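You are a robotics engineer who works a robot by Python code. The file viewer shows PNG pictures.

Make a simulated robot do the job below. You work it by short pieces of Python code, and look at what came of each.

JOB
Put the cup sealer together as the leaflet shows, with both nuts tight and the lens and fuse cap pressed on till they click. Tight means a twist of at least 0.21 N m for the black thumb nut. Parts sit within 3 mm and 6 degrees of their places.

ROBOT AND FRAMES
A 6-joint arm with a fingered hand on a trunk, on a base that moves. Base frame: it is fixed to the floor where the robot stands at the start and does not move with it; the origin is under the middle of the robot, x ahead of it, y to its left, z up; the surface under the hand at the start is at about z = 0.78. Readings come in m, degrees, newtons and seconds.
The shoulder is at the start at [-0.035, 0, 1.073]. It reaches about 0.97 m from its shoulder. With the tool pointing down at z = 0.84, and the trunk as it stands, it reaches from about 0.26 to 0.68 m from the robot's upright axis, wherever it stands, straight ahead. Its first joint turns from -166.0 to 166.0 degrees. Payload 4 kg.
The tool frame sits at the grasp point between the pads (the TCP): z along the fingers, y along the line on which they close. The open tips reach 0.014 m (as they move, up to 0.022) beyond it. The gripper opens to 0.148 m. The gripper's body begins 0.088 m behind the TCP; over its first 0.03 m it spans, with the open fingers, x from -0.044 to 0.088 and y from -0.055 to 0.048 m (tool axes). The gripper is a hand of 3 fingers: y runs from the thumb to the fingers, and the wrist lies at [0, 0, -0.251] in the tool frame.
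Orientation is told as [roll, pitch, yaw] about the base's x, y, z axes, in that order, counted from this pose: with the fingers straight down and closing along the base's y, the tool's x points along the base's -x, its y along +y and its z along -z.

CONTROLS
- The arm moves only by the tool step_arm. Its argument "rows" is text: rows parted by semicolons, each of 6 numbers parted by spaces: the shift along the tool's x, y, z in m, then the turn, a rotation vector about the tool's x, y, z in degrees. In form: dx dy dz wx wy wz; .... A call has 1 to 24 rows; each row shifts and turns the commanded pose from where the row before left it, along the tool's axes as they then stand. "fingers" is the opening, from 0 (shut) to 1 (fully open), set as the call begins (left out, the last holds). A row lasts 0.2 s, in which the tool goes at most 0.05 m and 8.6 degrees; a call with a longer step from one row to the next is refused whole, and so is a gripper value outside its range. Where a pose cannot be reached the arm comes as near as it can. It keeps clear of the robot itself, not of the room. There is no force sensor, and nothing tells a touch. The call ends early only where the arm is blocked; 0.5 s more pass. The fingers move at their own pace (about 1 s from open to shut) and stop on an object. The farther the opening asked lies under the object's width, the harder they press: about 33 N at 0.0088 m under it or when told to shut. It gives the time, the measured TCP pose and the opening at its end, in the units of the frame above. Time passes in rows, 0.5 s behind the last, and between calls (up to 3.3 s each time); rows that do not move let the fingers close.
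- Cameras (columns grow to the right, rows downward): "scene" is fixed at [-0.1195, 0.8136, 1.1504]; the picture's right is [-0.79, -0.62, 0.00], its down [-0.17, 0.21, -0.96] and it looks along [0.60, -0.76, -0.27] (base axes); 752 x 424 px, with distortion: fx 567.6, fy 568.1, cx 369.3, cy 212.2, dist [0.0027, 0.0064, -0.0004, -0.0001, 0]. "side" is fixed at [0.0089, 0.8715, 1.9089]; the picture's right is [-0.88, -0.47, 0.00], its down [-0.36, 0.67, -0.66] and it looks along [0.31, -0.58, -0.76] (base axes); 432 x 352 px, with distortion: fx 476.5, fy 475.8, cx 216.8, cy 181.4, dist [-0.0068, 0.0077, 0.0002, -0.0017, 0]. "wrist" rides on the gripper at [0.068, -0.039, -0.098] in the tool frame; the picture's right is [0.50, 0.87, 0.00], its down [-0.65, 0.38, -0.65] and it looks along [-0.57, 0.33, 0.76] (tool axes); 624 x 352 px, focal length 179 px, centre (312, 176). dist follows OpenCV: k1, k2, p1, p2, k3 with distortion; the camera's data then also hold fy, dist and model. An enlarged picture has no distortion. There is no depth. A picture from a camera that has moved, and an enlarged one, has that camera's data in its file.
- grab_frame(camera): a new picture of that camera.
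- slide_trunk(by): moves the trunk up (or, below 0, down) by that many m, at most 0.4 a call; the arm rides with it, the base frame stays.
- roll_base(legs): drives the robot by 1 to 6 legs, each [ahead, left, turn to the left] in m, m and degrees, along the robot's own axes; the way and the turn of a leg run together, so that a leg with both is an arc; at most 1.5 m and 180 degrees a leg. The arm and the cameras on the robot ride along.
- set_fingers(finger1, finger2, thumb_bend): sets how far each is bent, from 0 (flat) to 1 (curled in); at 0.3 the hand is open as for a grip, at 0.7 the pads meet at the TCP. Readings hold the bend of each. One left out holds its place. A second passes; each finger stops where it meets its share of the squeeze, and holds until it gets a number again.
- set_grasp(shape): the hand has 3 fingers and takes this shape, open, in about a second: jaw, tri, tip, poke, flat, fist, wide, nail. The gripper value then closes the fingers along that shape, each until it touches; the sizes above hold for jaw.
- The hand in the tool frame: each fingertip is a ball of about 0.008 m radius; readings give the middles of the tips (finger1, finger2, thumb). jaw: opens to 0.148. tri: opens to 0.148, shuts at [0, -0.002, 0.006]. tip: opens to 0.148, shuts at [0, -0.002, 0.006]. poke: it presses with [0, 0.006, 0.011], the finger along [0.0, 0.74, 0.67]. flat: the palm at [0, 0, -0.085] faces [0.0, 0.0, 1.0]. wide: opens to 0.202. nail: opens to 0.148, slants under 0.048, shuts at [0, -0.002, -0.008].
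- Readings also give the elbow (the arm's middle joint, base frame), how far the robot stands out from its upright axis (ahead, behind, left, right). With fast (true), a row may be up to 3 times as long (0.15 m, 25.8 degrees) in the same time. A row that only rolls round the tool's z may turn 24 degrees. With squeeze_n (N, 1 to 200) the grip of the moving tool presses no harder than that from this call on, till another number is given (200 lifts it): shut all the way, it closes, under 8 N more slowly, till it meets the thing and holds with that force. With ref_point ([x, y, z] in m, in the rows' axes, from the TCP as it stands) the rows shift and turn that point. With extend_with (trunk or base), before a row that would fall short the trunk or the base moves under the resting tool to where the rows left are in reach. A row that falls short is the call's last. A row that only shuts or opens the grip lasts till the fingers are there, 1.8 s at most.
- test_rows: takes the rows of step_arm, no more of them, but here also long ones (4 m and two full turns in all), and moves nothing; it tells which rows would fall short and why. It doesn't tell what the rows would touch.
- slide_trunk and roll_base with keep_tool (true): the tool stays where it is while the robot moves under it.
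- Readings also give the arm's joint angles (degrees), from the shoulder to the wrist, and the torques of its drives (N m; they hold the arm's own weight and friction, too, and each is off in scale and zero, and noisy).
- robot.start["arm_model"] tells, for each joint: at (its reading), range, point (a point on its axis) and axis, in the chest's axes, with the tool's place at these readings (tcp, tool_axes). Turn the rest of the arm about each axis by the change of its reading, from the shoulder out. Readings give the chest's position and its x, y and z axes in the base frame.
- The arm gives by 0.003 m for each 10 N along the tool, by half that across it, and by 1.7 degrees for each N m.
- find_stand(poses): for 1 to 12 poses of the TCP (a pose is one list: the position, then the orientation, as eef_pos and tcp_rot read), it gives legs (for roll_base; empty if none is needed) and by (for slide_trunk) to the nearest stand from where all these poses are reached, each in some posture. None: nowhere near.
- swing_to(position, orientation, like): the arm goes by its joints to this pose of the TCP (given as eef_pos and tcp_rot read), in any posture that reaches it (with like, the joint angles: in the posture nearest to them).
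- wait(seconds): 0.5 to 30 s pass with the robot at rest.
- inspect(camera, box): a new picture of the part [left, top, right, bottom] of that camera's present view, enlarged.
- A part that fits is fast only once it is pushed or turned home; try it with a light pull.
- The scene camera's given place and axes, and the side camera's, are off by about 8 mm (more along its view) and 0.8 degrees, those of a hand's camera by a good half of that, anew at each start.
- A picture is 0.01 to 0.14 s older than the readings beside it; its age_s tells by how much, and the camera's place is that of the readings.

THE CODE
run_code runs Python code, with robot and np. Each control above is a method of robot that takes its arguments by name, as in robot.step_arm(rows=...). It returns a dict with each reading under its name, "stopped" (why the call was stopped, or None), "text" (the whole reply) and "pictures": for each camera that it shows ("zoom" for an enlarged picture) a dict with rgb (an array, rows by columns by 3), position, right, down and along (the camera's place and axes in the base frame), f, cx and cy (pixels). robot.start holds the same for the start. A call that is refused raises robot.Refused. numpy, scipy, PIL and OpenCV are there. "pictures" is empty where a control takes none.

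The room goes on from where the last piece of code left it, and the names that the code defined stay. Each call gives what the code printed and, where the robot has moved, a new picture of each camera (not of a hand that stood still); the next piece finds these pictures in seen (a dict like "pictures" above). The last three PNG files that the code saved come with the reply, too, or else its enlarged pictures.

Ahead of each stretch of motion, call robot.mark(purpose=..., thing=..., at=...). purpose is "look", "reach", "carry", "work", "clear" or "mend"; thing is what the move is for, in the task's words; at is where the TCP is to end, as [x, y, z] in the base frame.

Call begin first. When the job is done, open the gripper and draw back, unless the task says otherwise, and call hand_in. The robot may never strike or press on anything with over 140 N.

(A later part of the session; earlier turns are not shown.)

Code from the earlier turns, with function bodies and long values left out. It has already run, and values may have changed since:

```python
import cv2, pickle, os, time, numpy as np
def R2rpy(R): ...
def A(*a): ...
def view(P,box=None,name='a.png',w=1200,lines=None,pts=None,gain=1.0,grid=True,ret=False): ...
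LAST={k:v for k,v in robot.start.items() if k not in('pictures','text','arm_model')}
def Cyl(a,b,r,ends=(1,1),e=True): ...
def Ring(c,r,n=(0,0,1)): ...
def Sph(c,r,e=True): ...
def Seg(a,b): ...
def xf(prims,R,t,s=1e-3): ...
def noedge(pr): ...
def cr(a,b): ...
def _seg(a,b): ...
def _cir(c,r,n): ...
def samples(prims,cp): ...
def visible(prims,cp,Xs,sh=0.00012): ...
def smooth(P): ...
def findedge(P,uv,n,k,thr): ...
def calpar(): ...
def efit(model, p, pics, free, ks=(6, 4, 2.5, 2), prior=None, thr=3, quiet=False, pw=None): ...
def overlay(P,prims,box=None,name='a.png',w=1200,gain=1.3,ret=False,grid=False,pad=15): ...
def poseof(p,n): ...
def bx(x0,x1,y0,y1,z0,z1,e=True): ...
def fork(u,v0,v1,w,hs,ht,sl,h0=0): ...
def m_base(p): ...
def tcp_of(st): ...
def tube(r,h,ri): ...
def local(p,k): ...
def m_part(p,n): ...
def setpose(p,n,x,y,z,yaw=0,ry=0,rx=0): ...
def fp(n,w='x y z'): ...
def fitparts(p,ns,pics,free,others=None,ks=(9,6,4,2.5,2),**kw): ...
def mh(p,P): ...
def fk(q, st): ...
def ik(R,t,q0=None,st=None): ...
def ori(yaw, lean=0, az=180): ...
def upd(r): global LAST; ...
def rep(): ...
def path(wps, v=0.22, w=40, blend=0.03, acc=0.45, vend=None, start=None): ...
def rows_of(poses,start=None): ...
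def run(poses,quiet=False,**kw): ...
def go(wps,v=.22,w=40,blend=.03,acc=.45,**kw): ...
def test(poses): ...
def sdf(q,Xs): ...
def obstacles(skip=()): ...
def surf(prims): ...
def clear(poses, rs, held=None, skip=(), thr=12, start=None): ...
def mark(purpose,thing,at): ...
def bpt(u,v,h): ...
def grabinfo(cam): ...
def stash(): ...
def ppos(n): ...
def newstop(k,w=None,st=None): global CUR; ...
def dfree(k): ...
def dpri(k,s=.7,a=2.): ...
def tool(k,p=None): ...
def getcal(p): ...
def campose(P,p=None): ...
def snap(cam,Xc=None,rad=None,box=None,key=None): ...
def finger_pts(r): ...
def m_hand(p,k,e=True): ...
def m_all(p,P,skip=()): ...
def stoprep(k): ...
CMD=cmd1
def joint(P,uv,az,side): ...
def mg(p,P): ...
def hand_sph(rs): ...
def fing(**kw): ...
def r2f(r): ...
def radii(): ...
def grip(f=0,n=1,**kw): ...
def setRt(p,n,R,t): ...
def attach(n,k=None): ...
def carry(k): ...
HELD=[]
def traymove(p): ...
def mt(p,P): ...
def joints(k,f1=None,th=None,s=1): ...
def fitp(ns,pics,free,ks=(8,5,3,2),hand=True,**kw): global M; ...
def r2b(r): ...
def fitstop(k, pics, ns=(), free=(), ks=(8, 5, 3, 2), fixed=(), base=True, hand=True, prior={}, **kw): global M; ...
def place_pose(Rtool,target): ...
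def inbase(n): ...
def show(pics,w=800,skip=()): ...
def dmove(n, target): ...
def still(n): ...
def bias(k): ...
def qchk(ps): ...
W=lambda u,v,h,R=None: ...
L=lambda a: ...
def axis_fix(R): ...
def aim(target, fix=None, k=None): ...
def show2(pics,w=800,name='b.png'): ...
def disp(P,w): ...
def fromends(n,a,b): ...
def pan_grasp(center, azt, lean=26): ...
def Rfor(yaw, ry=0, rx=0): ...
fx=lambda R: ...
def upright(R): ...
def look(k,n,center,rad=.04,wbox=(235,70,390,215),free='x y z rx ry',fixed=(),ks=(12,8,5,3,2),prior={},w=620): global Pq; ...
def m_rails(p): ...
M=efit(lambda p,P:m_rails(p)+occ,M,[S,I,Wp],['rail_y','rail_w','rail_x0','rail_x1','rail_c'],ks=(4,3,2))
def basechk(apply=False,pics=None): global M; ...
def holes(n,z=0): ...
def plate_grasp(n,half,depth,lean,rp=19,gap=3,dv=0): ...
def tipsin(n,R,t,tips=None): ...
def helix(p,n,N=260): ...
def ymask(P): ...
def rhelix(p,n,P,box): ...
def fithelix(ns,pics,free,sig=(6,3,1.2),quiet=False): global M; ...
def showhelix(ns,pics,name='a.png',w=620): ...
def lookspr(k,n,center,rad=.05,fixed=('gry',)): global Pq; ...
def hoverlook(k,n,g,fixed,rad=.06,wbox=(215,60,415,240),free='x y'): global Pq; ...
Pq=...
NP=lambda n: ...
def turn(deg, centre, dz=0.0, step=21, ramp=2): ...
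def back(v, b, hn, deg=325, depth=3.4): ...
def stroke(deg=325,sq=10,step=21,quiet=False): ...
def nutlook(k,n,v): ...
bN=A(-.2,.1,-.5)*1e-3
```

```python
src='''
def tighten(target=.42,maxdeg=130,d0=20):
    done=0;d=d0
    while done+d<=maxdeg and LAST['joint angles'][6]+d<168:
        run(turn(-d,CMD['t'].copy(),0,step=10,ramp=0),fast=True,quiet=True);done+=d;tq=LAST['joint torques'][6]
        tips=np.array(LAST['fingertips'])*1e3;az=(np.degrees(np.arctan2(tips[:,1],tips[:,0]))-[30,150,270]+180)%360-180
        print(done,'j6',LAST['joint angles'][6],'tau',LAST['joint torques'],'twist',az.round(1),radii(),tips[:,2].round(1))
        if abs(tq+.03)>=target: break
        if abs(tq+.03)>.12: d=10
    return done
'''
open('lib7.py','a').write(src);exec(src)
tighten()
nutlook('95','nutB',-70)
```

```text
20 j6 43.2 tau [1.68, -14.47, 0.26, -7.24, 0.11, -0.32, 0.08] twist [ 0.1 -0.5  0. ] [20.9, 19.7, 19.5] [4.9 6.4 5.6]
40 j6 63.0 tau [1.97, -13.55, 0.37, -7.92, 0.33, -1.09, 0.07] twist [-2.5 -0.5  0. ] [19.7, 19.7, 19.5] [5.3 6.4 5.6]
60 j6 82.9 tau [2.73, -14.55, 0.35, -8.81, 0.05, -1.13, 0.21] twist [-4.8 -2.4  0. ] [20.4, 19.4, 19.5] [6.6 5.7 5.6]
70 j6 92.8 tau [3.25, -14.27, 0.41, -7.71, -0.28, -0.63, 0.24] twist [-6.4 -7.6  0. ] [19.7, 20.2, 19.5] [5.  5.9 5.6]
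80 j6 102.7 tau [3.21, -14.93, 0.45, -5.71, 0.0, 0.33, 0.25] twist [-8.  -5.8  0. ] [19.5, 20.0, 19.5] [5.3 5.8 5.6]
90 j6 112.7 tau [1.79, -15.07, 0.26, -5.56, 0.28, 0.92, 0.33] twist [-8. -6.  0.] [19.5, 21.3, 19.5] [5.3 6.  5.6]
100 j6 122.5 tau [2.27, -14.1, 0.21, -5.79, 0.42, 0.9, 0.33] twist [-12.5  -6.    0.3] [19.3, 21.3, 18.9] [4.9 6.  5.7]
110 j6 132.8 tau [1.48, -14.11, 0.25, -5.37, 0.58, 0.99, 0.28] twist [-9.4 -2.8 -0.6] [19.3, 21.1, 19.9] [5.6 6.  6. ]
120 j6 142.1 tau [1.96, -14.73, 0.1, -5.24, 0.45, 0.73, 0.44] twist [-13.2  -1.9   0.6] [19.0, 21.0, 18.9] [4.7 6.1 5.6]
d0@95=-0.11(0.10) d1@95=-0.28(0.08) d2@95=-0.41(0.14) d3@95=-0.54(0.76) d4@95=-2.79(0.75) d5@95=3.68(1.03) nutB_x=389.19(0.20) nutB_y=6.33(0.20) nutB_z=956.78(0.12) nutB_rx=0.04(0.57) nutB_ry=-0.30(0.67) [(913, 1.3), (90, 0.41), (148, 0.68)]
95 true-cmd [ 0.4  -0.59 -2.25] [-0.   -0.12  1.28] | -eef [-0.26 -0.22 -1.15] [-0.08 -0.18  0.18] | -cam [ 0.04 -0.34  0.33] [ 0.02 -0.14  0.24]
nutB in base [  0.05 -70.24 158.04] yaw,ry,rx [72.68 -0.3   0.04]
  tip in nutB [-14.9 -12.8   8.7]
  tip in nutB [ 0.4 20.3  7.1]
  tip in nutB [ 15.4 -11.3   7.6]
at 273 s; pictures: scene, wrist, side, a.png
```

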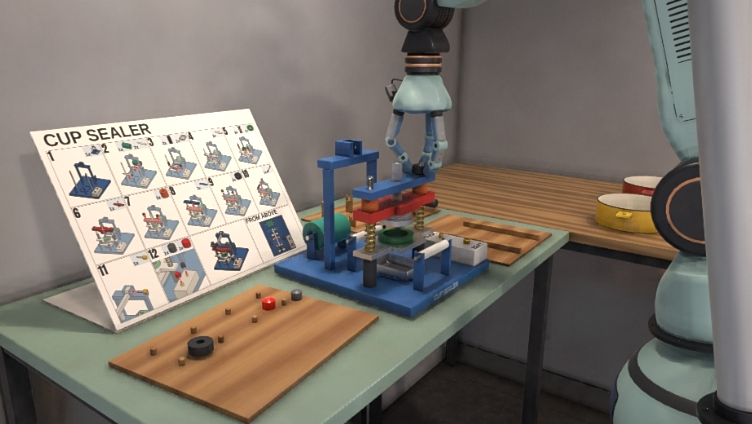

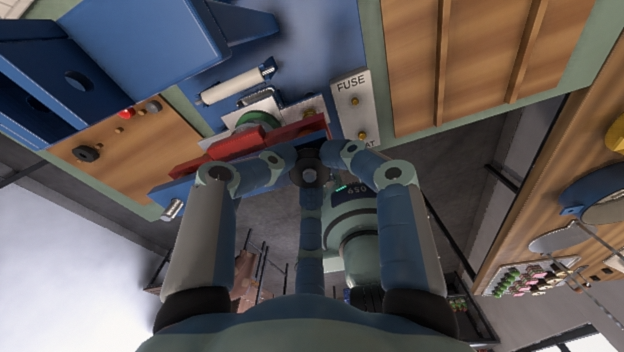

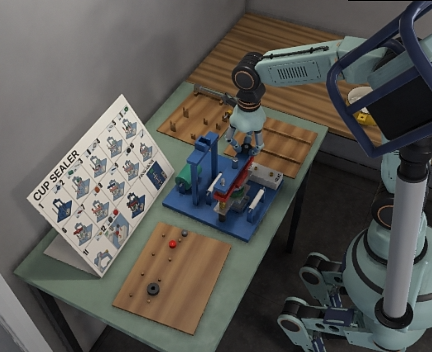

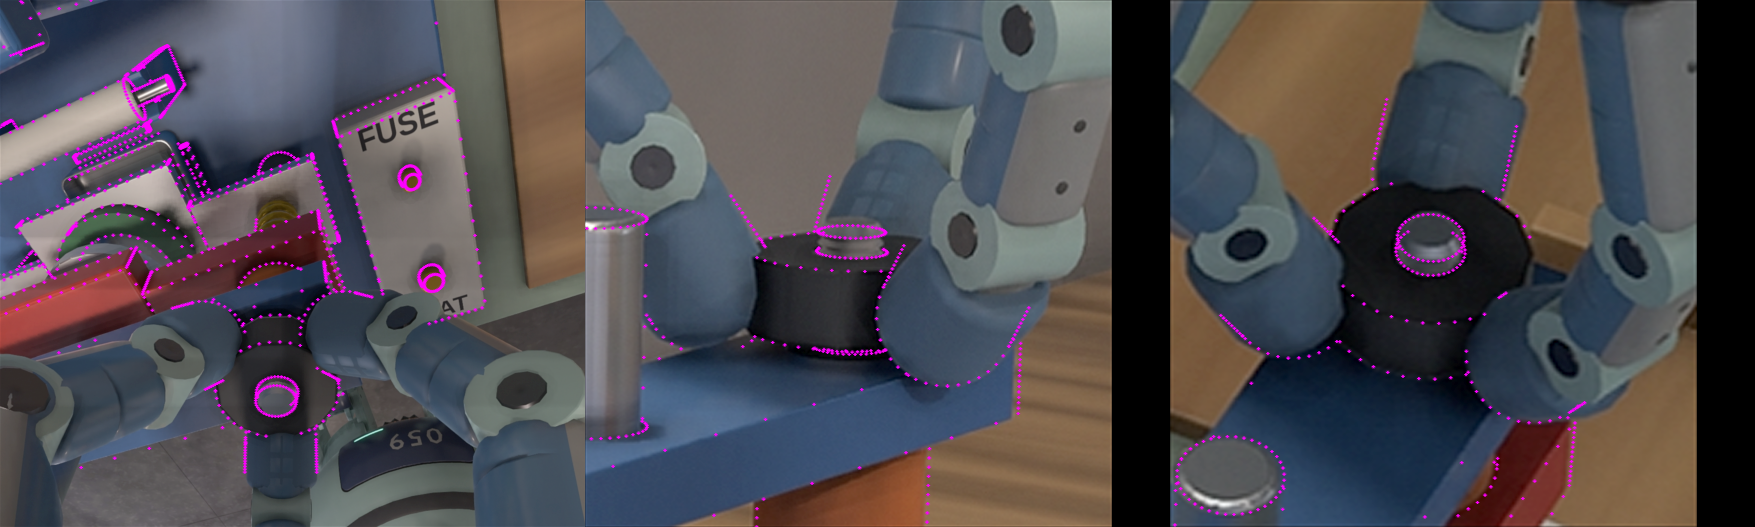

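```python
basechk()
y0=R2rpy(CMD['R'])[2];print(y0)
gN=ppos('nutA')+A(0,0,.0138)
for y in(30,38,46): print(y,end=' ');clear([(gN,ori(y))],31.5,start=(gN,ori(y)),thr=15)
c0=CMD['t'].copy();Rg=ori(38);ya=y0-360
ps=[(c0,CMD['R'].copy())]+path([(c0+A(0,0,.02),ori(ya),.1),(bpt(0,-70,228),ori(ya+25)),(bpt(10,130,228),ori(ya+145)),(gN+A(-.005,-.03,.12),ori(25)),(gN+A(0,0,.035),Rg)],w=110,blend=[.008,.02,.06,.03])
clear(ps,31.5,thr=20);qchk(ps)
```

```text
base_x=388.89(0.06) base_y=76.58(0.09) base_z=798.79(0.05) base_yaw=0.20(0.02) [(1500, 0.49), (1618, 0.4)]
shift [np.float64(-0.0), np.float64(0.01), np.float64(0.06), np.float64(-0.0)]
128.00000000000006
30 rows 1 near: ['table/pad30 -0.1 @0.5', 'peg5/pad270 0.7 @1.0', 'nutA/pad150 7.7 @0.5', 'peg7/pad150 9.1 @1.0', 'peg6/pad150 13.6 @1.0']
38 rows 1 near: ['table/pad30 -0.1 @0.5', 'peg7/pad150 4.7 @0.5', 'peg5/pad270 5.2 @1.0', 'nutA/pad30 7.7 @0.5']
46 rows 1 near: ['table/pad30 -0.1 @0.5', 'peg7/pad150 0.3 @1.0', 'nutA/pad30 7.7 @0.5', 'peg5/pad270 9.6 @1.0', 'peg4/pad270 13.4 @0.5']
rows 18 near: ['blu/pad270 4.1 @0.5', 'nutB/pad30 7.6 @1.0', 'base41/pad150 18.3 @1.5']
q min [-44.  -5.  -0.  65.  -9.  64. -81.   0.] max [ -1.  40.   0. 107.  -0.  75. 143.   0.] max step [ 6.  6.  0.  6.  1.  3. 19.  0.]
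at 273 s; pictures: 1859_zoom.png, 1860_zoom.png, 1861_zoom.png
```

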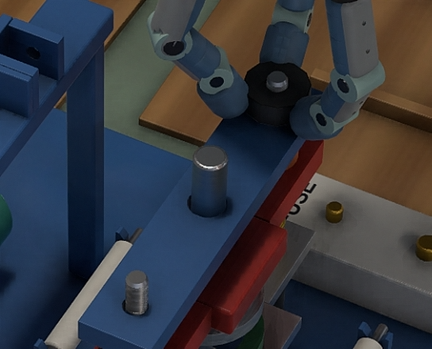

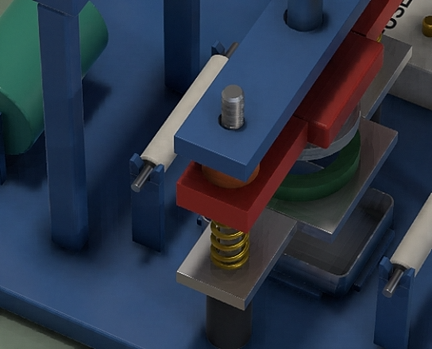

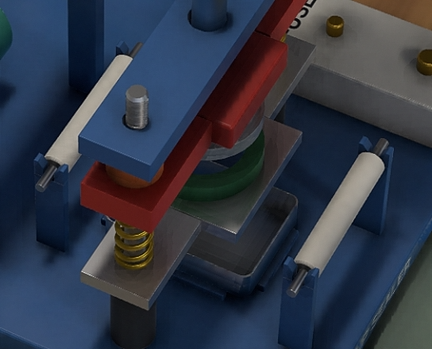

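```python
mark('clear','black thumb nut',c0)
grip(r2f(31),quiet=True)
mark('reach','black thumb nut',gN)
run(ps[1:],fast=True,squeeze_n=10)
hoverlook('96','nutA',gN,['cap','lens'])
```

```text
t=278.0 tcp [440.2 429.7 837.3] err [-0.97  2.28 -0.87] [-0.06  0.08 -0.2 ] gap 0.0462 bend [0.57, 0.58, 0.57] stopped None
  tips [[26.7, 15.5, 6.6], [-27.4, 15.8, 6.4], [0.2, -31.2, 6.8]] q [-44.1, 40.9, 0.0, 63.6, -9.0, 67.3, -80.9] tau [-1.15, -23.89, 0.26, -5.26, 0.1, -0.01, -0.01] trunk [-0.125, 0.192]
d0@96=-0.02(0.15) d1@96=-0.25(0.11) d2@96=-0.28(0.18) d3@96=-0.31(1.93) d4@96=0.05(1.90) d5@96=0.84(1.85) nutA_x=441.07(0.11) nutA_y=427.49(0.09) [(157, 0.86), (184, 0.58), (173, 0.47)]
96 true-cmd [-0.6   1.27 -2.03] [-0.14  0.07 -0.1 ] | -eef [ 0.37 -1.01 -1.16] [-0.07 -0.01  0.1 ] | -cam [-0.42  0.5   0.59] [ 0.04  0.01 -0.01]
moved [-0.1   0.07  0.  ] tcp-part [-0.5   1.2  46.77] [30.9, 31.6, 31.2]
at 278 s; pictures: scene, wrist, side, a.png
```

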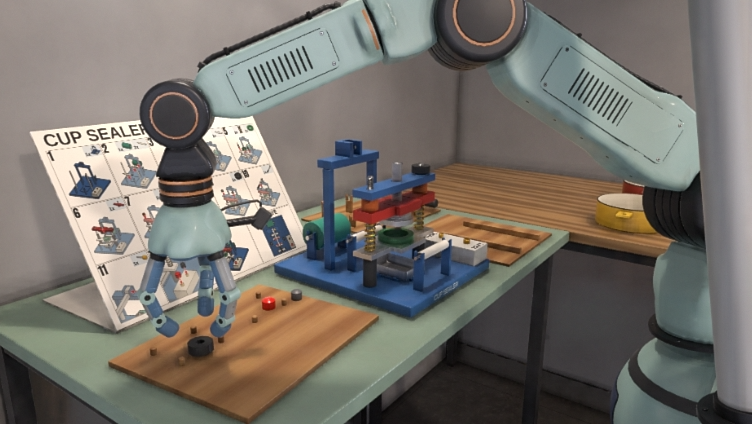

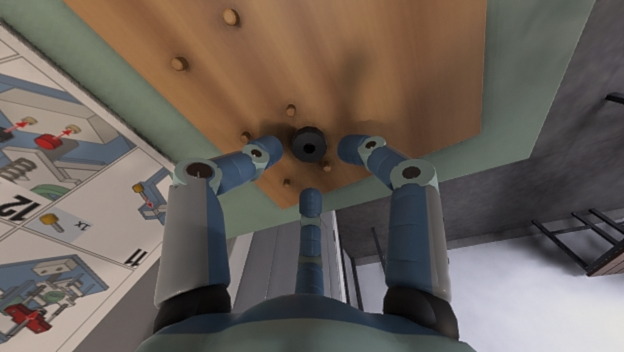

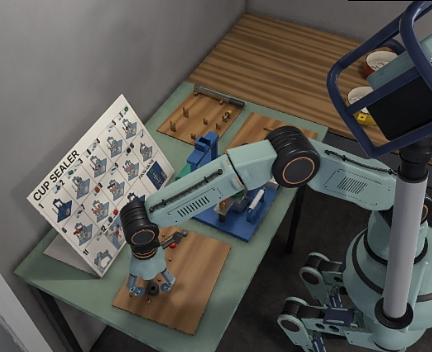

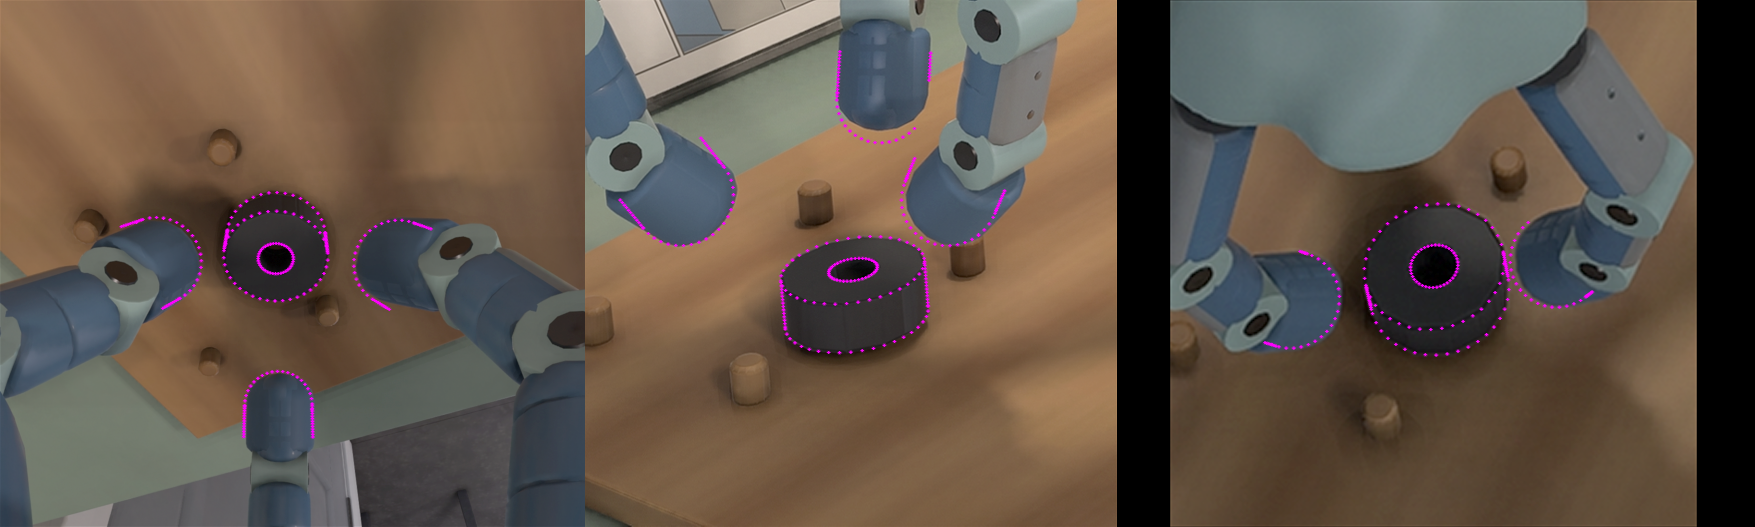

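```python
gN=ppos('nutA')+A(0,0,.0138)
go([(gN-bias('96')*A(1,1,.8),Rg)],v=.05)
grip(0,squeeze_n=10);print(radii())
look('97','nutA',gN,rad=.05,wbox=(215,60,415,240),fixed=['cap','lens'],prior=NP('nutA'))
attach('nutA','97');print(HELD[2]*1e3);tipsin('nutA',*tool('97'))
BIAS=A(-.8,0,0)*1e-3;Rp=ori(96);c0=CMD['t'].copy()
ps=path([(c0+A(0,0,.04),None,.12),(W(15,170,180),ori(80)),(W(0,70,212),Rp),(W(0,70,184),Rp,.08)],blend=[.015,.04,.02])
clear([(t+BIAS,R) for t,R in ps],radii(),HELD,thr=20);qchk(ps)
```

```text
t=279.3 tcp [441.7 426.4 802.2] err [ 0.03  0.18 -2.6 ] [-0.06  0.08 -0.2 ] gap 0.0462 bend [0.57, 0.58, 0.57] stopped None
  tips [[26.7, 15.5, 6.6], [-27.4, 15.8, 6.4], [0.2, -31.2, 6.8]] q [-43.4, 42.8, 0.0, 65.8, -9.1, 63.2, -80.8] tau [-0.86, -23.63, 0.41, -4.65, 0.1, 0.04, -0.08] trunk [-0.125, 0.192]
t=280.6 tcp [441.8 426.6 802. ] err [ 0.13  0.38 -2.8 ] [-0.06  0.08 -0.2 ] gap 0.0276 bend [0.63, 0.63, 0.62] stopped None
  tips [[18.1, 9.6, 6.0], [-18.0, 9.5, 6.1], [-0.4, -21.0, 4.7]] q [-43.4, 42.8, 0.0, 65.8, -9.1, 63.2, -80.8] tau [-1.42, -23.66, 0.15, -4.95, 0.03, 0.03, -0.03] trunk [-0.125, 0.192]
[20.5, 20.4, 21.0]
d0@97=-0.78(0.24) d1@97=-0.40(0.17) d2@97=-0.59(0.22) d3@97=0.07(1.98) d4@97=-0.01(1.97) d5@97=-0.50(1.87) nutA_x=441.56(0.27) nutA_y=426.30(0.24) nutA_z=789.51(0.18) nutA_rx=0.14(0.62) nutA_ry=0.21(0.62) [(118, 1.96), (130, 0.65), (110, 0.54)]
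97 true-cmd [-1.27  0.26 -2.84] [-0.05  0.07 -0.21] | -eef [-1.39 -0.12 -0.04] [ 0.01 -0.01 -0.01] | -cam [-0.16 -0.69 -1.14] [-0.    0.01 -0.05]
nutA in base [ 53.92 349.54  -9.23] yaw,ry,rx [-0.21  0.21  0.14]
[-0.8172 -0.8541 12.446 ]
  tip in nutA [-21.4  -3.3   6.4]
  tip in nutA [ 7.2 18.7  6.3]
  tip in nutA [ 12.  -16.1   7.8]
rows 13 near: ['peg5/pad270 6.8 @0.5', 'table/pad150 7.5 @0.5', 'peg7/pad150 7.6 @0.5', 'table/HELD 12.5 @0.5', 'peg5/HELD 13.2 @0.5', 'base1/pad150 14.7 @13.0', 'peg7/HELD 15.2 @0.5', 'base1/HELD 16.7 @13.0']
q min [ -44.   -0.   -0.   65.   -9.   64. -163.    0.] max [-22.  42.   0. 100.  -5.  73. -81.   0.] max step [ 4.  6.  0.  6.  1.  2. 11.  0.]
at 281 s; pictures: scene, wrist, side, a.png
```

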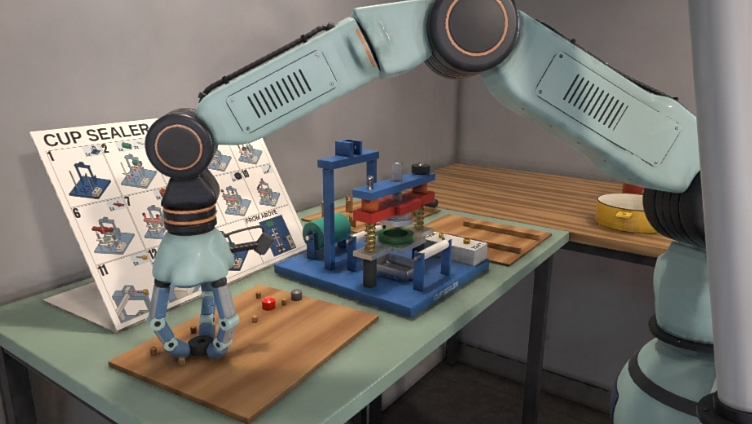

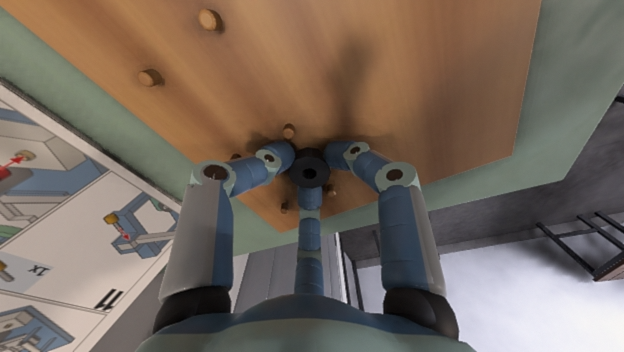

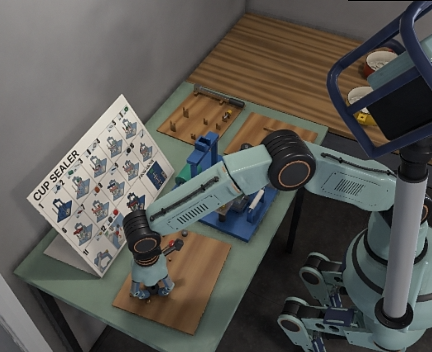

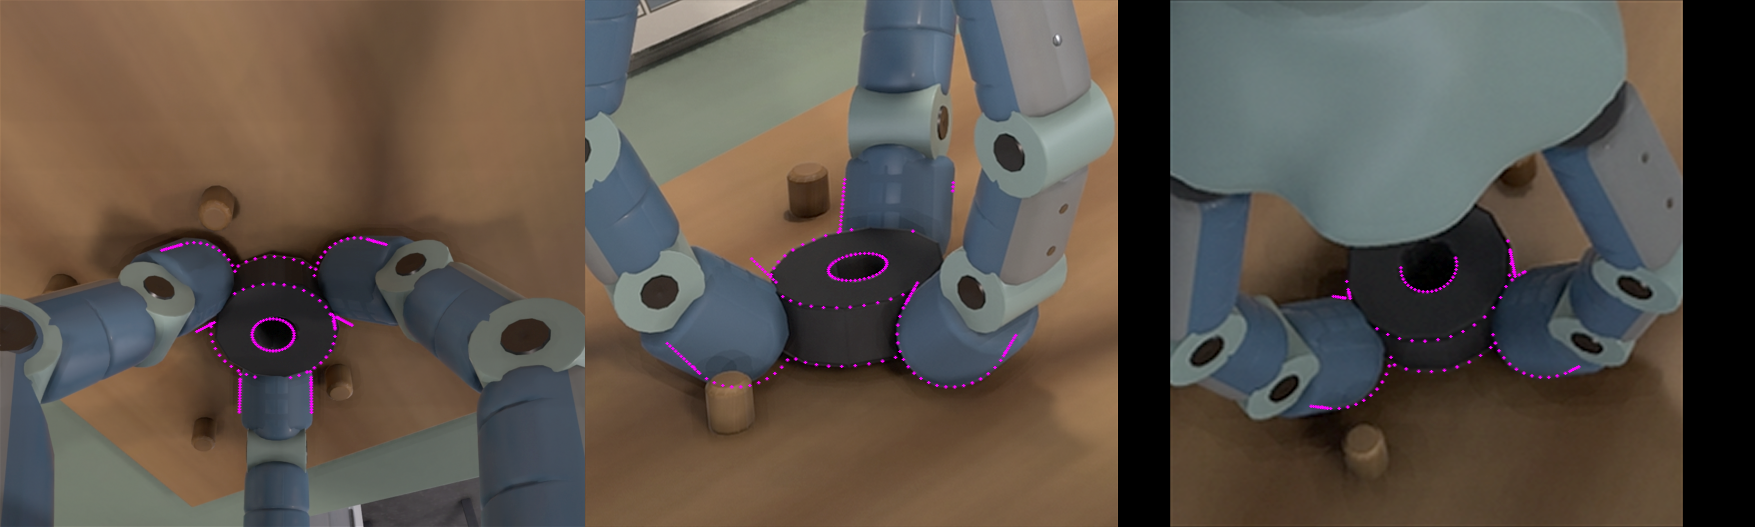

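```python
mark('carry','black thumb nut',W(0,70,165));run(ps)
look('98','nutA',bpt(0,70,185),rad=.04,wbox=(215,40,415,220),fixed=['red','blu','slA','slB','nutB'],prior=NP('nutA'))
```

```text
t=283.6 tcp [388.7 147.3 993.9] err [ 0.02  1.63 -1.28] [0.  0.  0.1] gap 0.0275 bend [0.64, 0.63, 0.62] stopped None
  tips [[17.0, 9.9, 6.0], [-18.0, 9.5, 6.1], [-0.4, -21.0, 4.7]] q [-22.3, 0.5, 0.0, 99.6, -4.8, 68.9, -162.5] tau [0.61, -14.11, 0.19, -5.68, 0.04, -0.01, -0.02] trunk [-0.125, 0.192]
d0@98=-0.29(0.10) d1@98=-0.81(0.10) d2@98=-0.51(0.17) d3@98=-1.03(0.87) d4@98=-1.26(0.82) d5@98=1.09(1.10) nutA_x=387.83(0.19) nutA_y=146.80(0.23) nutA_z=980.56(0.16) nutA_rx=-0.06(0.71) nutA_ry=0.27(0.61) [(573, 0.97), (128, 0.57), (110, 0.64)]
98 true-cmd [-0.83  0.42 -1.89] [-0.1  -0.14  0.16] | -eef [-0.85 -1.22 -0.61] [-0.1  -0.14  0.06] | -cam [ 0.27 -0.41 -0.42] [-0.02 -0.01  0.06]
in hand [-0.7361 -0.029  12.7281]
nutA in base [ -0.81  70.23 181.82] yaw,ry,rx [58.1   0.27 -0.06]
at 284 s; pictures: scene, wrist, side, a.png
```

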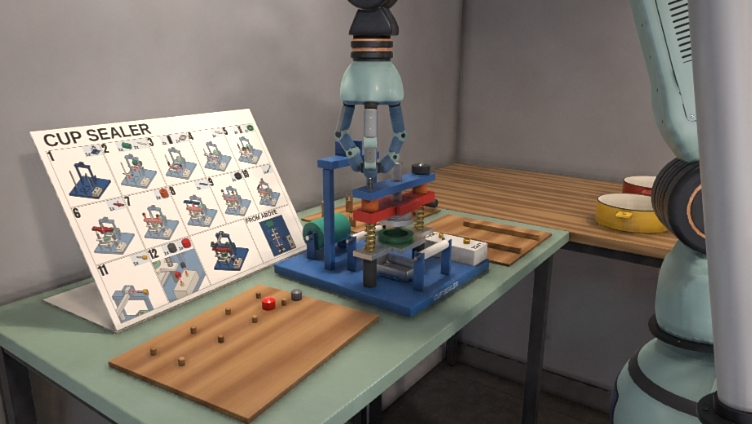

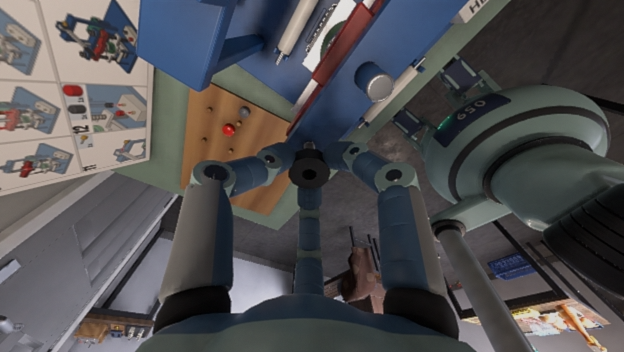

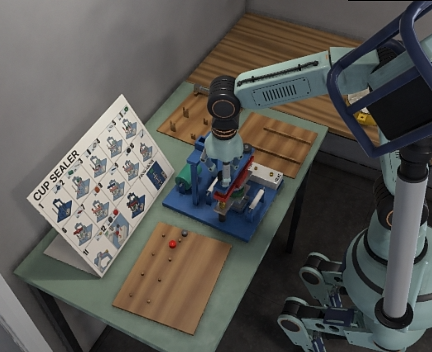

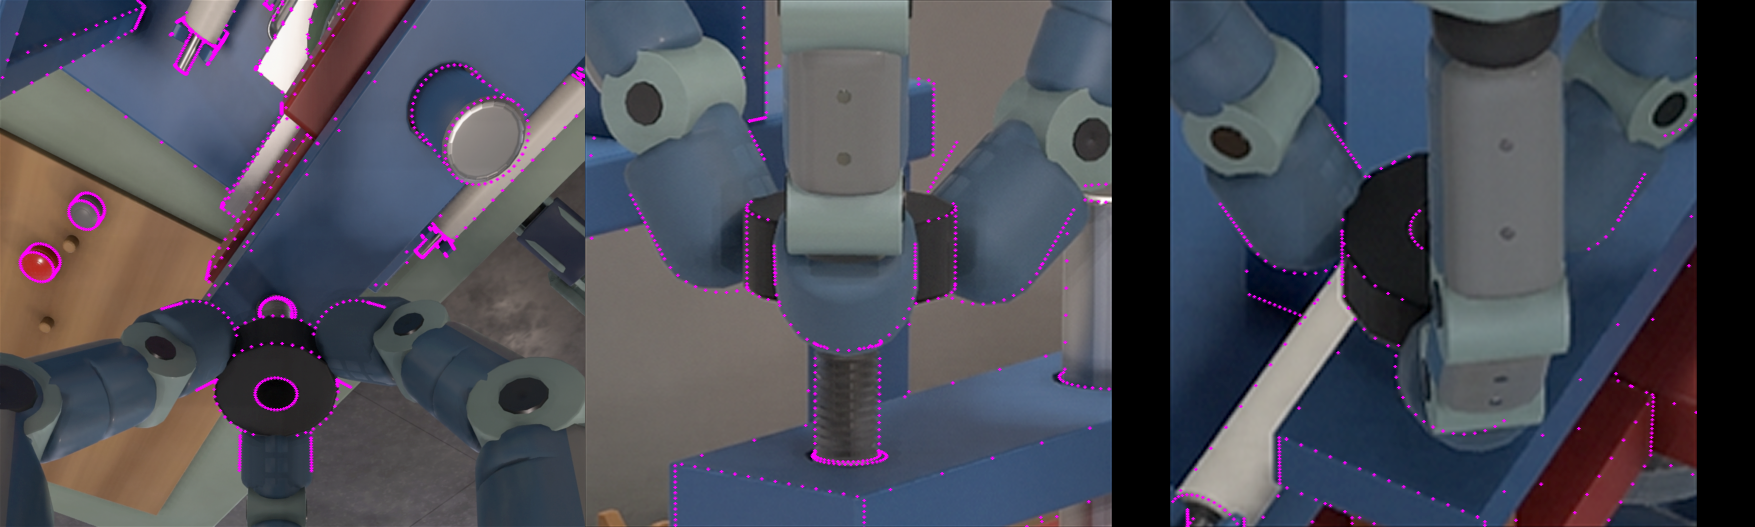

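```python
t1,R1=aim((-.1,70,179.5));t2,_=aim((-.1,70,163.3))
go([(t1,R1),(t2,R1)],v=.022,blend=.001)
look('99','nutA',bpt(0,70,170),rad=.04,wbox=(215,40,415,220),fixed=['red','blu','slA','slB','nutB'],prior=NP('nutA'))
```

```text
t=284.9 tcp [390.1 146.6 977.5] err [0.71 1.16 0.84] [-0.01  0.1   0.1 ] gap 0.0281 bend [0.64, 0.63, 0.62] stopped None
  tips [[17.0, 9.6, 5.1], [-18.0, 9.5, 6.1], [-0.4, -21.0, 4.7]] q [-22.0, 1.5, 0.0, 101.3, -4.9, 66.2, -162.6] tau [0.68, -13.17, 0.22, -5.94, 0.32, -0.65, -0.07] trunk [-0.125, 0.192]
d0@99=-0.35(0.10) d1@99=-0.74(0.06) d2@99=0.18(0.20) d3@99=-1.07(0.80) d4@99=-2.00(0.88) d5@99=-0.46(1.11) nutA_x=388.48(0.18) nutA_y=146.77(0.23) nutA_z=963.36(0.17) nutA_rx=0.03(0.68) nutA_ry=-0.05(0.63) [(506, 0.87), (114, 0.64), (95, 0.62)]
99 true-cmd [-0.15  0.28 -0.34] [-0.09 -0.1   0.03] | -eef [-0.87 -0.88 -1.18] [-0.08 -0.2  -0.07] | -cam [ 0.17 -0.59  1.53] [-0.04 -0.03  0.02]
in hand [-1.148   0.6637 12.9569]
nutA in base [ -0.16  70.2  164.63] yaw,ry,rx [57.99 -0.05  0.03]
at 285 s; pictures: scene, wrist, side, a.png
```

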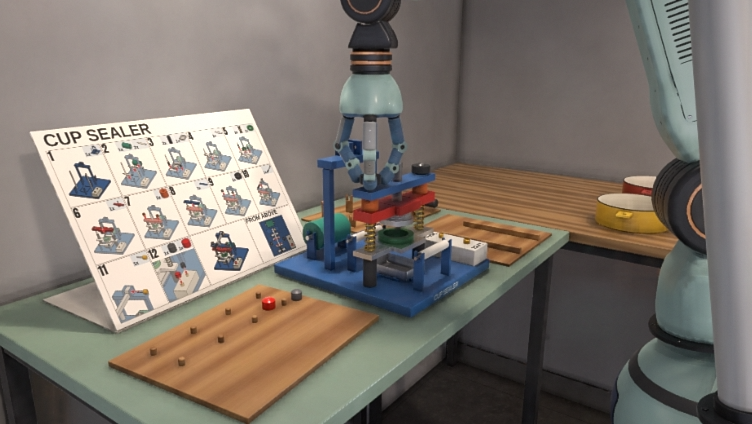

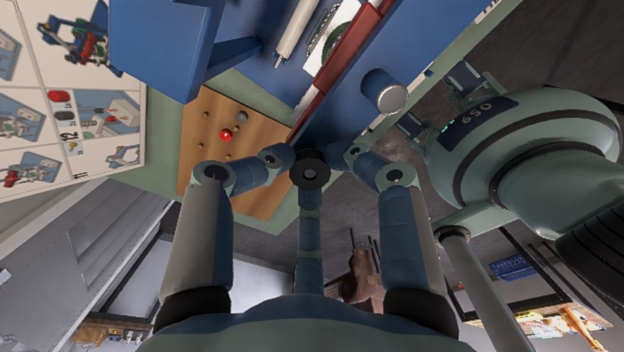

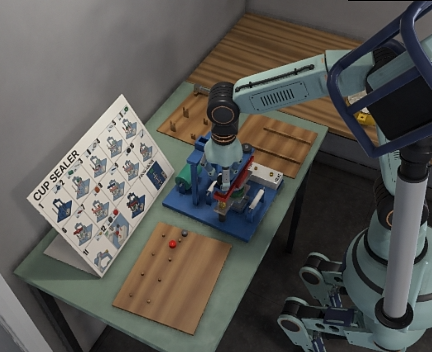

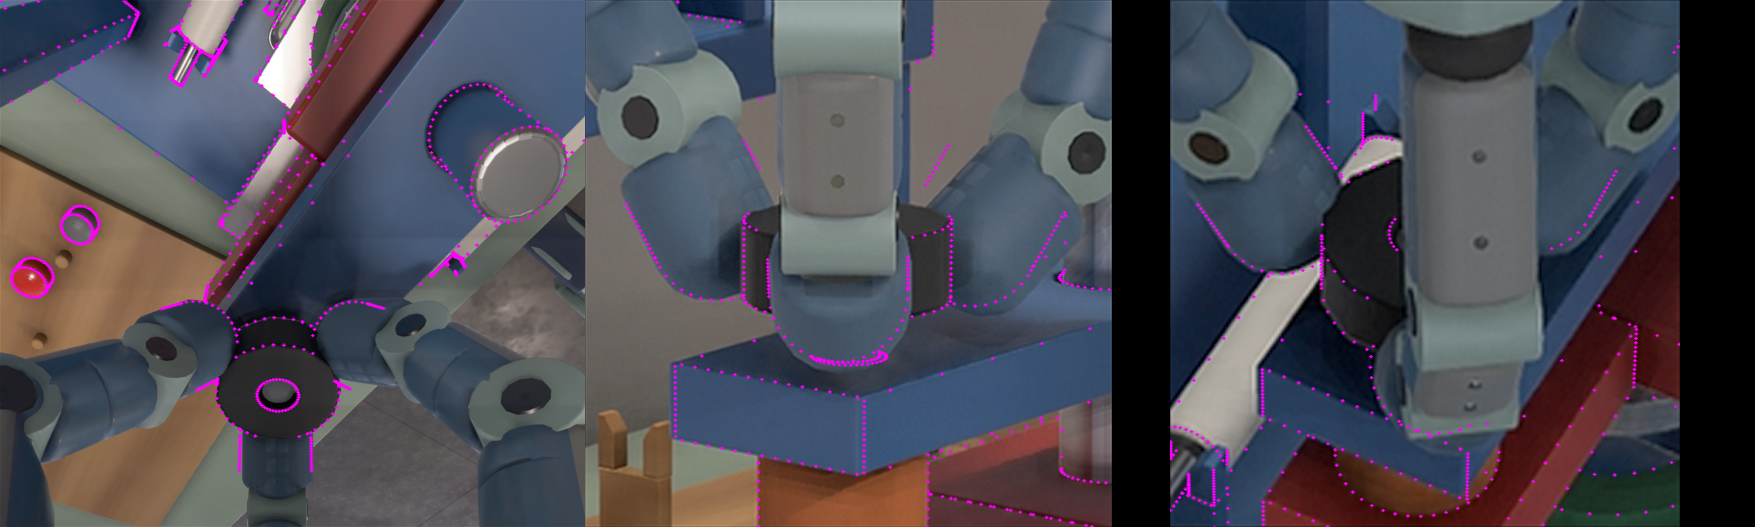

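```python
ctr=CMD['t']+CMD['R']@A(-1.0,.4,0)*1e-3
ps=turn(-328,ctr,-.0021)
clear([(t+bias('99'),R) for t,R in ps],radii(),thr=18,skip=['nutA']);qchk(ps)
mark('work','black thumb nut',ps[-1][0]);run(ps,fast=True)
M['nutA_z']-=1.35;nutlook('100','nutA',70)
```

```text
rows 18 near: ['blu/pad30 2.4 @18.0', 'base1/pad150 6.1 @16.0', 'base0/pad150 10.2 @17.0', 'slA/pad150 15.7 @18.0', 'red/mid270 16.2 @5.5']
q min [ -22.    1.   -0.  101.   -5.   66. -156.    0.] max [-22.   2.   0. 102.  -5.  66. 165.   0.] max step [ 0.  0.  0.  0.  0.  0. 21.  0.]
t=288.8 tcp [390.  147.1 975.2] err [0.19 1.25 0.64] [ 0.06 -0.08  0.  ] gap 0.0281 bend [0.64, 0.63, 0.62] stopped None
  tips [[16.8, 9.5, 6.2], [-17.6, 11.1, 6.1], [-0.4, -20.2, 4.6]] q [-22.0, 1.5, 0.0, 101.5, -4.9, 65.8, 165.6] tau [0.89, -13.44, 0.27, -4.75, 0.29, -0.02, -0.01] trunk [-0.125, 0.192]
d0@100=-0.07(0.08) d1@100=-0.30(0.09) d2@100=-0.94(0.14) d3@100=-2.04(0.80) d4@100=-1.08(0.86) d5@100=0.18(1.29) nutA_x=388.82(0.16) nutA_y=146.49(0.17) nutA_z=961.84(0.09) nutA_rx=0.16(0.51) nutA_ry=-0.31(0.63) [(527, 0.84), (128, 0.45), (152, 0.49)]
100 true-cmd [-0.18  0.27 -0.78] [-0.1  -0.19 -0.03] | -eef [-0.37 -0.99 -1.42] [-0.17 -0.11 -0.03] | -cam [ 0.23  0.39 -0.47] [-0.07 -0.01  0.05]
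nutA in base [  0.18  69.92 163.1 ] yaw,ry,rx [57.99 -0.31  0.16]
  tip in nutA [-14.6 -13.4   5.9]
  tip in nutA [-4.2 19.5  5.7]
  tip in nutA [19.2 -7.5  7.3]
at 289 s; pictures: scene, wrist, side, a.png
```

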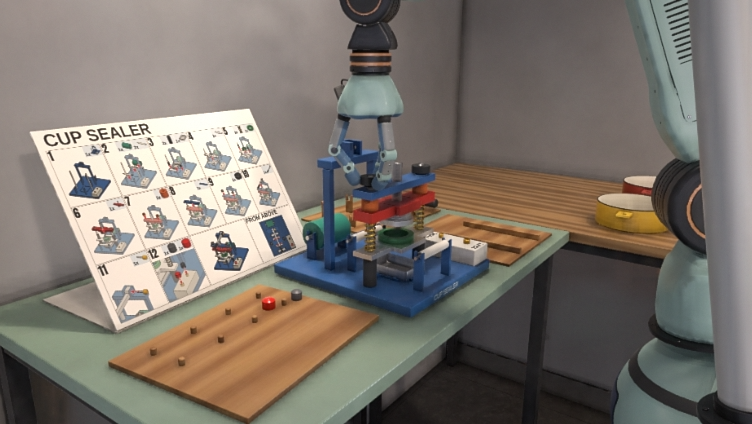

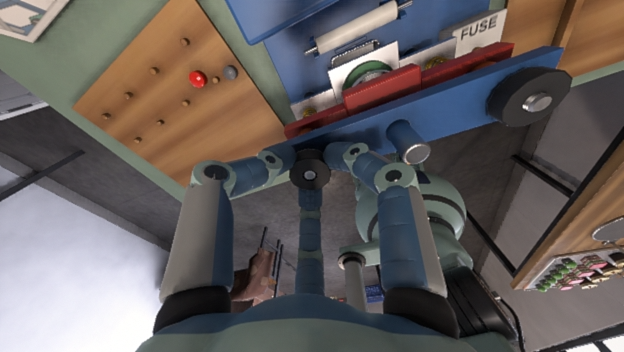

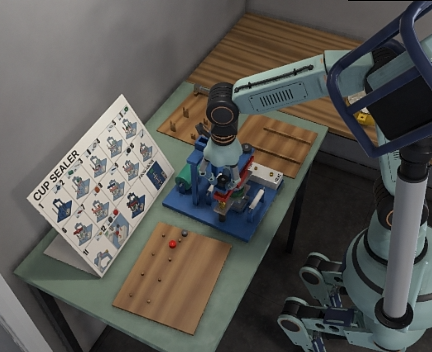

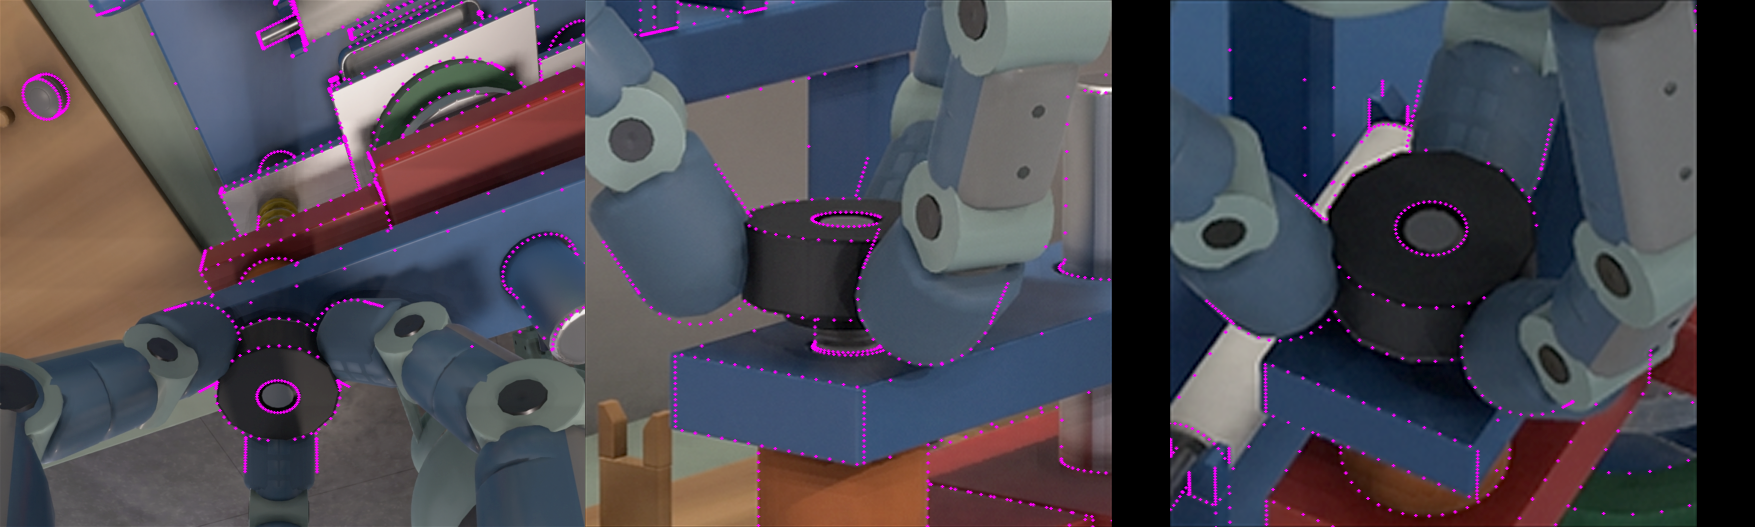

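```python
bN=A(-.3,.2,-.6)*1e-3;hn=163.1
for k in('101','102','103'):
    back(70,bN,hn,deg=328,depth=3.2);stroke(328)
    M['nutA_z']-=1.36;nutlook(k,'nutA',70);h=inbase('nutA')[2]
    assert abs(hn-h-1.37)<.4;hn=h
```

```text
t=297.8 tcp [390.5 147.5 973.8] err [ 1.56  1.13 -1.62] [ 0.   0.  -0.3] gap 0.026 bend [0.63, 0.64, 0.63] stopped None
  tips [[19.3, 10.7, 6.6], [-16.7, 10.9, 5.8], [0.4, -20.0, 5.3]] q [-22.2, 1.6, 0.0, 101.6, -5.0, 65.9, 166.2] tau [2.43, -14.19, 0.24, -6.39, -0.52, -0.14, -0.06] trunk [-0.125, 0.192]
d0@101=-0.62(0.10) d1@101=0.11(0.09) d2@101=-0.82(0.17) d3@101=-2.51(0.92) d4@101=-2.19(0.98) d5@101=-0.39(1.39) nutA_x=388.83(0.17) nutA_y=146.54(0.18) nutA_z=960.39(0.10) nutA_rx=0.21(0.49) nutA_ry=-0.37(0.65) [(526, 0.88), (116, 0.62), (150, 0.6)]
101 true-cmd [-0.3   1.52 -2.11] [-0.18 -0.2  -0.37] | -eef [-1.86  0.39 -0.49] [-0.19 -0.2  -0.07] | -cam [ 0.61 -0.17 -1.16] [-0.1  -0.05  0.03]
nutA in base [  0.19  69.97 161.65] yaw,ry,rx [57.99 -0.37  0.21]
  tip in nutA [-15.7 -13.4   6.6]
  tip in nutA [-3.3 20.3  7. ]
  tip in nutA [19.7 -6.5  7.5]
nutA in base [  0.19  69.97 161.65] yaw,ry,rx [57.99 -0.37  0.21]
t=306.9 tcp [388.5 147.7 972.6] err [-0.44  1.33 -1.37] [ 0.   0.  -0.4] gap 0.027 bend [0.63, 0.63, 0.62] stopped None
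  tips [[17.9, 10.1, 6.1], [-17.1, 9.8, 6.2], [-0.1, -19.6, 4.5]] q [-22.1, 1.6, 0.0, 101.8, -4.8, 65.6, 165.9] tau [0.93, -13.99, 0.39, -7.22, 0.39, -0.6, -0.06] trunk [-0.125, 0.192]
d0@102=-0.09(0.12) d1@102=-0.19(0.10) d2@102=-0.81(0.16) d3@102=0.20(0.97) d4@102=-1.96(1.09) d5@102=1.54(1.55) nutA_x=388.69(0.19) nutA_y=146.52(0.19) nutA_z=959.18(0.12) nutA_rx=0.38(0.53) nutA_ry=-0.10(0.71) [(467, 1.4), (97, 0.71), (149, 0.81)]
102 true-cmd [-0.62  0.96 -2.52] [ 0.03 -0.11 -0.27] | -eef [-0.18 -0.37 -1.14] [ 0.03 -0.11  0.13] | -cam [ 0.01 -0.01 -0.47] [-0.   -0.12  0.05]
nutA in base [  0.05  69.96 160.44] yaw,ry,rx [57.99 -0.1   0.38]
  tip in nutA [-15.2 -12.5   6.3]
  tip in nutA [-2.7 20.2  5.9]
  tip in nutA [18.9 -6.   7.8]
nutA in base [  0.05  69.96 160.44] yaw,ry,rx [57.99 -0.1   0.38]
t=315.9 tcp [390.2 148.2 972.7] err [ 1.26  1.83 -0.06] [-0.06  0.08 -0.3 ] gap 0.0248 bend [0.62, 0.64, 0.64] stopped None
  tips [[19.3, 10.8, 5.6], [-17.6, 9.9, 6.0], [0.2, -19.5, 6.1]] q [-22.2, 1.8, 0.0, 101.7, -5.0, 65.6, 166.1] tau [0.6, -14.24, 0.32, -5.53, 0.06, 0.0, -0.01] trunk [-0.125, 0.192]
d0@103=-1.02(0.11) d1@103=-0.16(0.09) d2@103=-0.93(0.16) d3@103=0.45(0.86) d4@103=-1.41(0.95) d5@103=1.24(1.37) nutA_x=388.76(0.17) nutA_y=146.53(0.19) nutA_z=957.74(0.11) nutA_rx=0.22(0.52) nutA_ry=-0.26(0.67) [(537, 0.86), (114, 0.76), (147, 0.72)]
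103 true-cmd [-0.06  1.09 -1.71] [-0.09 -0.06 -0.25] | -eef [-1.32 -0.74 -1.65] [-0.03 -0.14  0.05] | -cam [-0.73  0.43 -0.21] [ 0.08 -0.02  0.1 ]
nutA in base [  0.12  69.96 159.01] yaw,ry,rx [57.99 -0.26  0.22]
  tip in nutA [-16.  -13.9   7.9]
  tip in nutA [-2.2 20.3  7.2]
  tip in nutA [19.1 -6.6  7.1]
nutA in base [  0.12  69.96 159.01] yaw,ry,rx [57.99 -0.26  0.22]
at 316 s; pictures: scene, wrist, side, a.png
```

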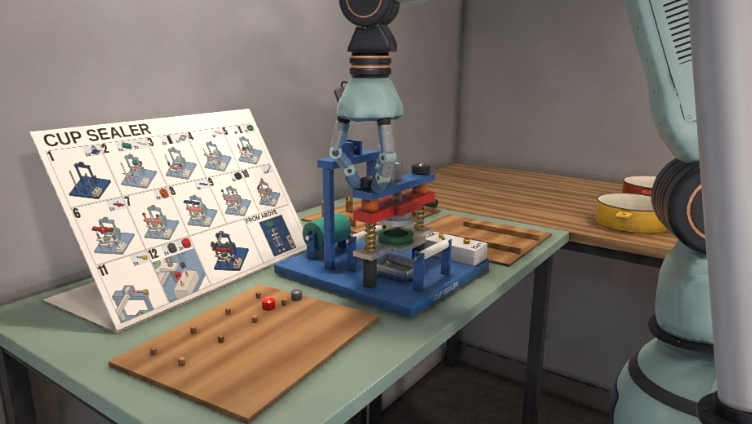

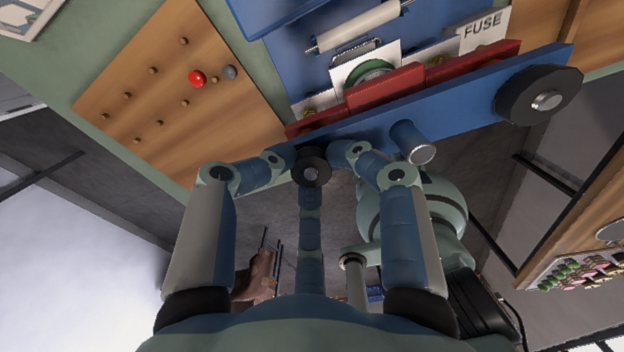

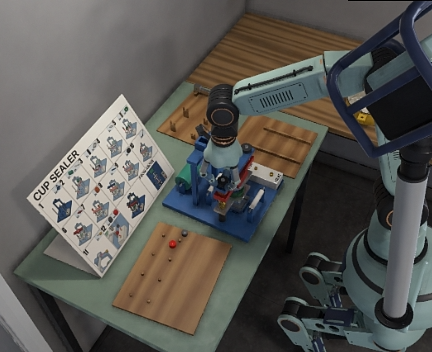

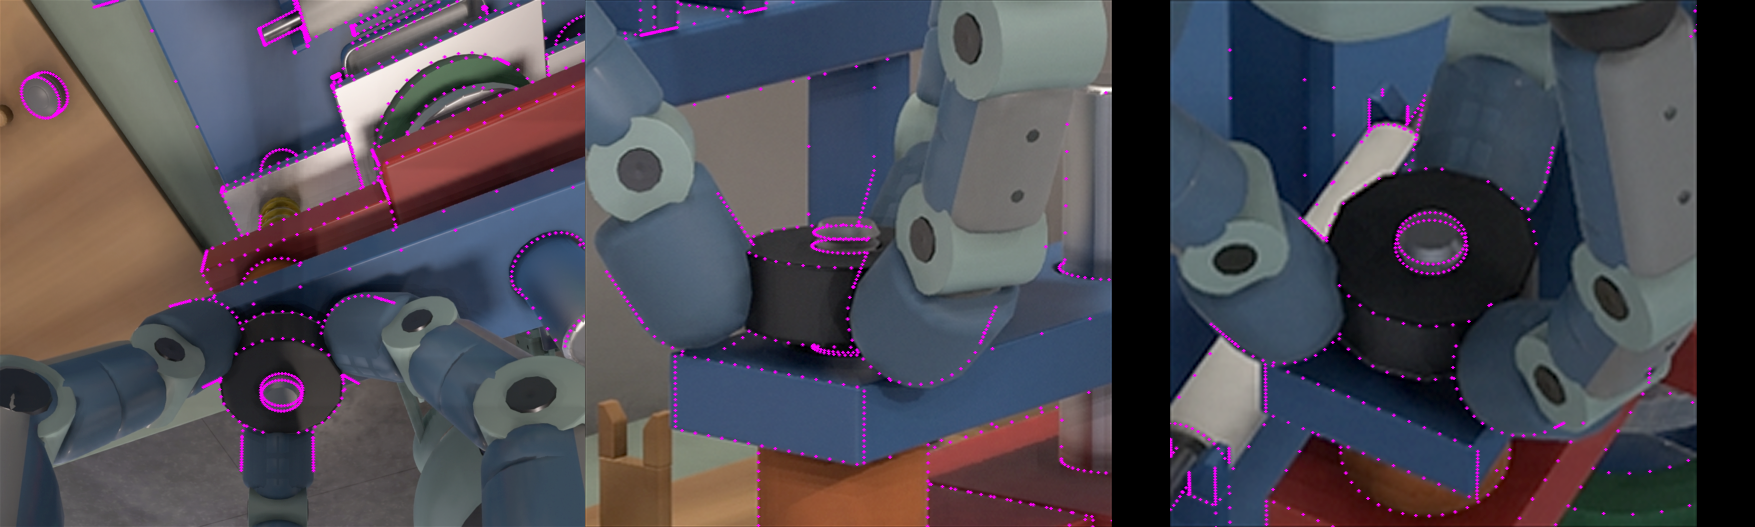

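```python
bN=A(-.3,.8,-1.2)*1e-3
back(70,bN,159.01,deg=305,depth=3.2);print(LAST['joint torques'])
stroke(235,sq=15,step=16)
if LAST['joint torques'][6]+.03<.42: tighten(target=.41,maxdeg=66,d0=12)
M['nutA_z']-=.9;nutlook('104','nutA',70)
```

```text
[0.65, -14.17, 0.09, -5.92, 0.09, 0.07, -0.06]
t=324.8 tcp [389.8 148.9 971.8] err [ 0.86  3.13 -0.52] [-0.06  0.19 -0.  ] gap 0.0267 bend [0.64, 0.64, 0.63] stopped None
  tips [[18.9, 4.7, 4.4], [-16.8, 11.7, 4.7], [-0.3, -20.0, 5.0]] q [-22.1, 1.8, 0.0, 101.8, -4.9, 65.6, 95.7] tau [1.69, -14.14, 0.45, -5.86, -0.09, 0.16, 0.14] trunk [-0.125, 0.192]
12 j6 107.0 tau [1.84, -14.21, 0.2, -5.09, 0.18, 0.59, 0.39] twist [-15.7 -11.1   1.5] [19.8, 20.8, 18.8] [5.6 5.  5.1]
d0@104=0.09(0.11) d1@104=-0.96(0.10) d2@104=0.21(0.16) d3@104=1.24(0.93) d4@104=-1.33(0.86) d5@104=4.03(1.06) nutA_x=388.58(0.21) nutA_y=146.51(0.21) nutA_z=957.06(0.15) nutA_rx=-0.04(0.65) nutA_ry=-0.43(0.67) [(843, 0.96), (92, 0.59), (103, 0.46)]
104 true-cmd [ 0.37  1.77 -1.82] [-0.03  0.17  0.82] | -eef [-0.09 -1.96 -0.  ] [ 0.1  -0.12  0.22] | -cam [0.28 0.03 0.42] [ 0.04 -0.03  0.25]
nutA in base [ -0.06  69.95 158.32] yaw,ry,rx [57.99 -0.43 -0.04]
  tip in nutA [  9.5 -18.1   7.7]
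  tip in nutA [-19.2   3.6   8.6]
  tip in nutA [16.3 11.3  8.2]
at 326 s; pictures: scene, wrist, side, a.png
```

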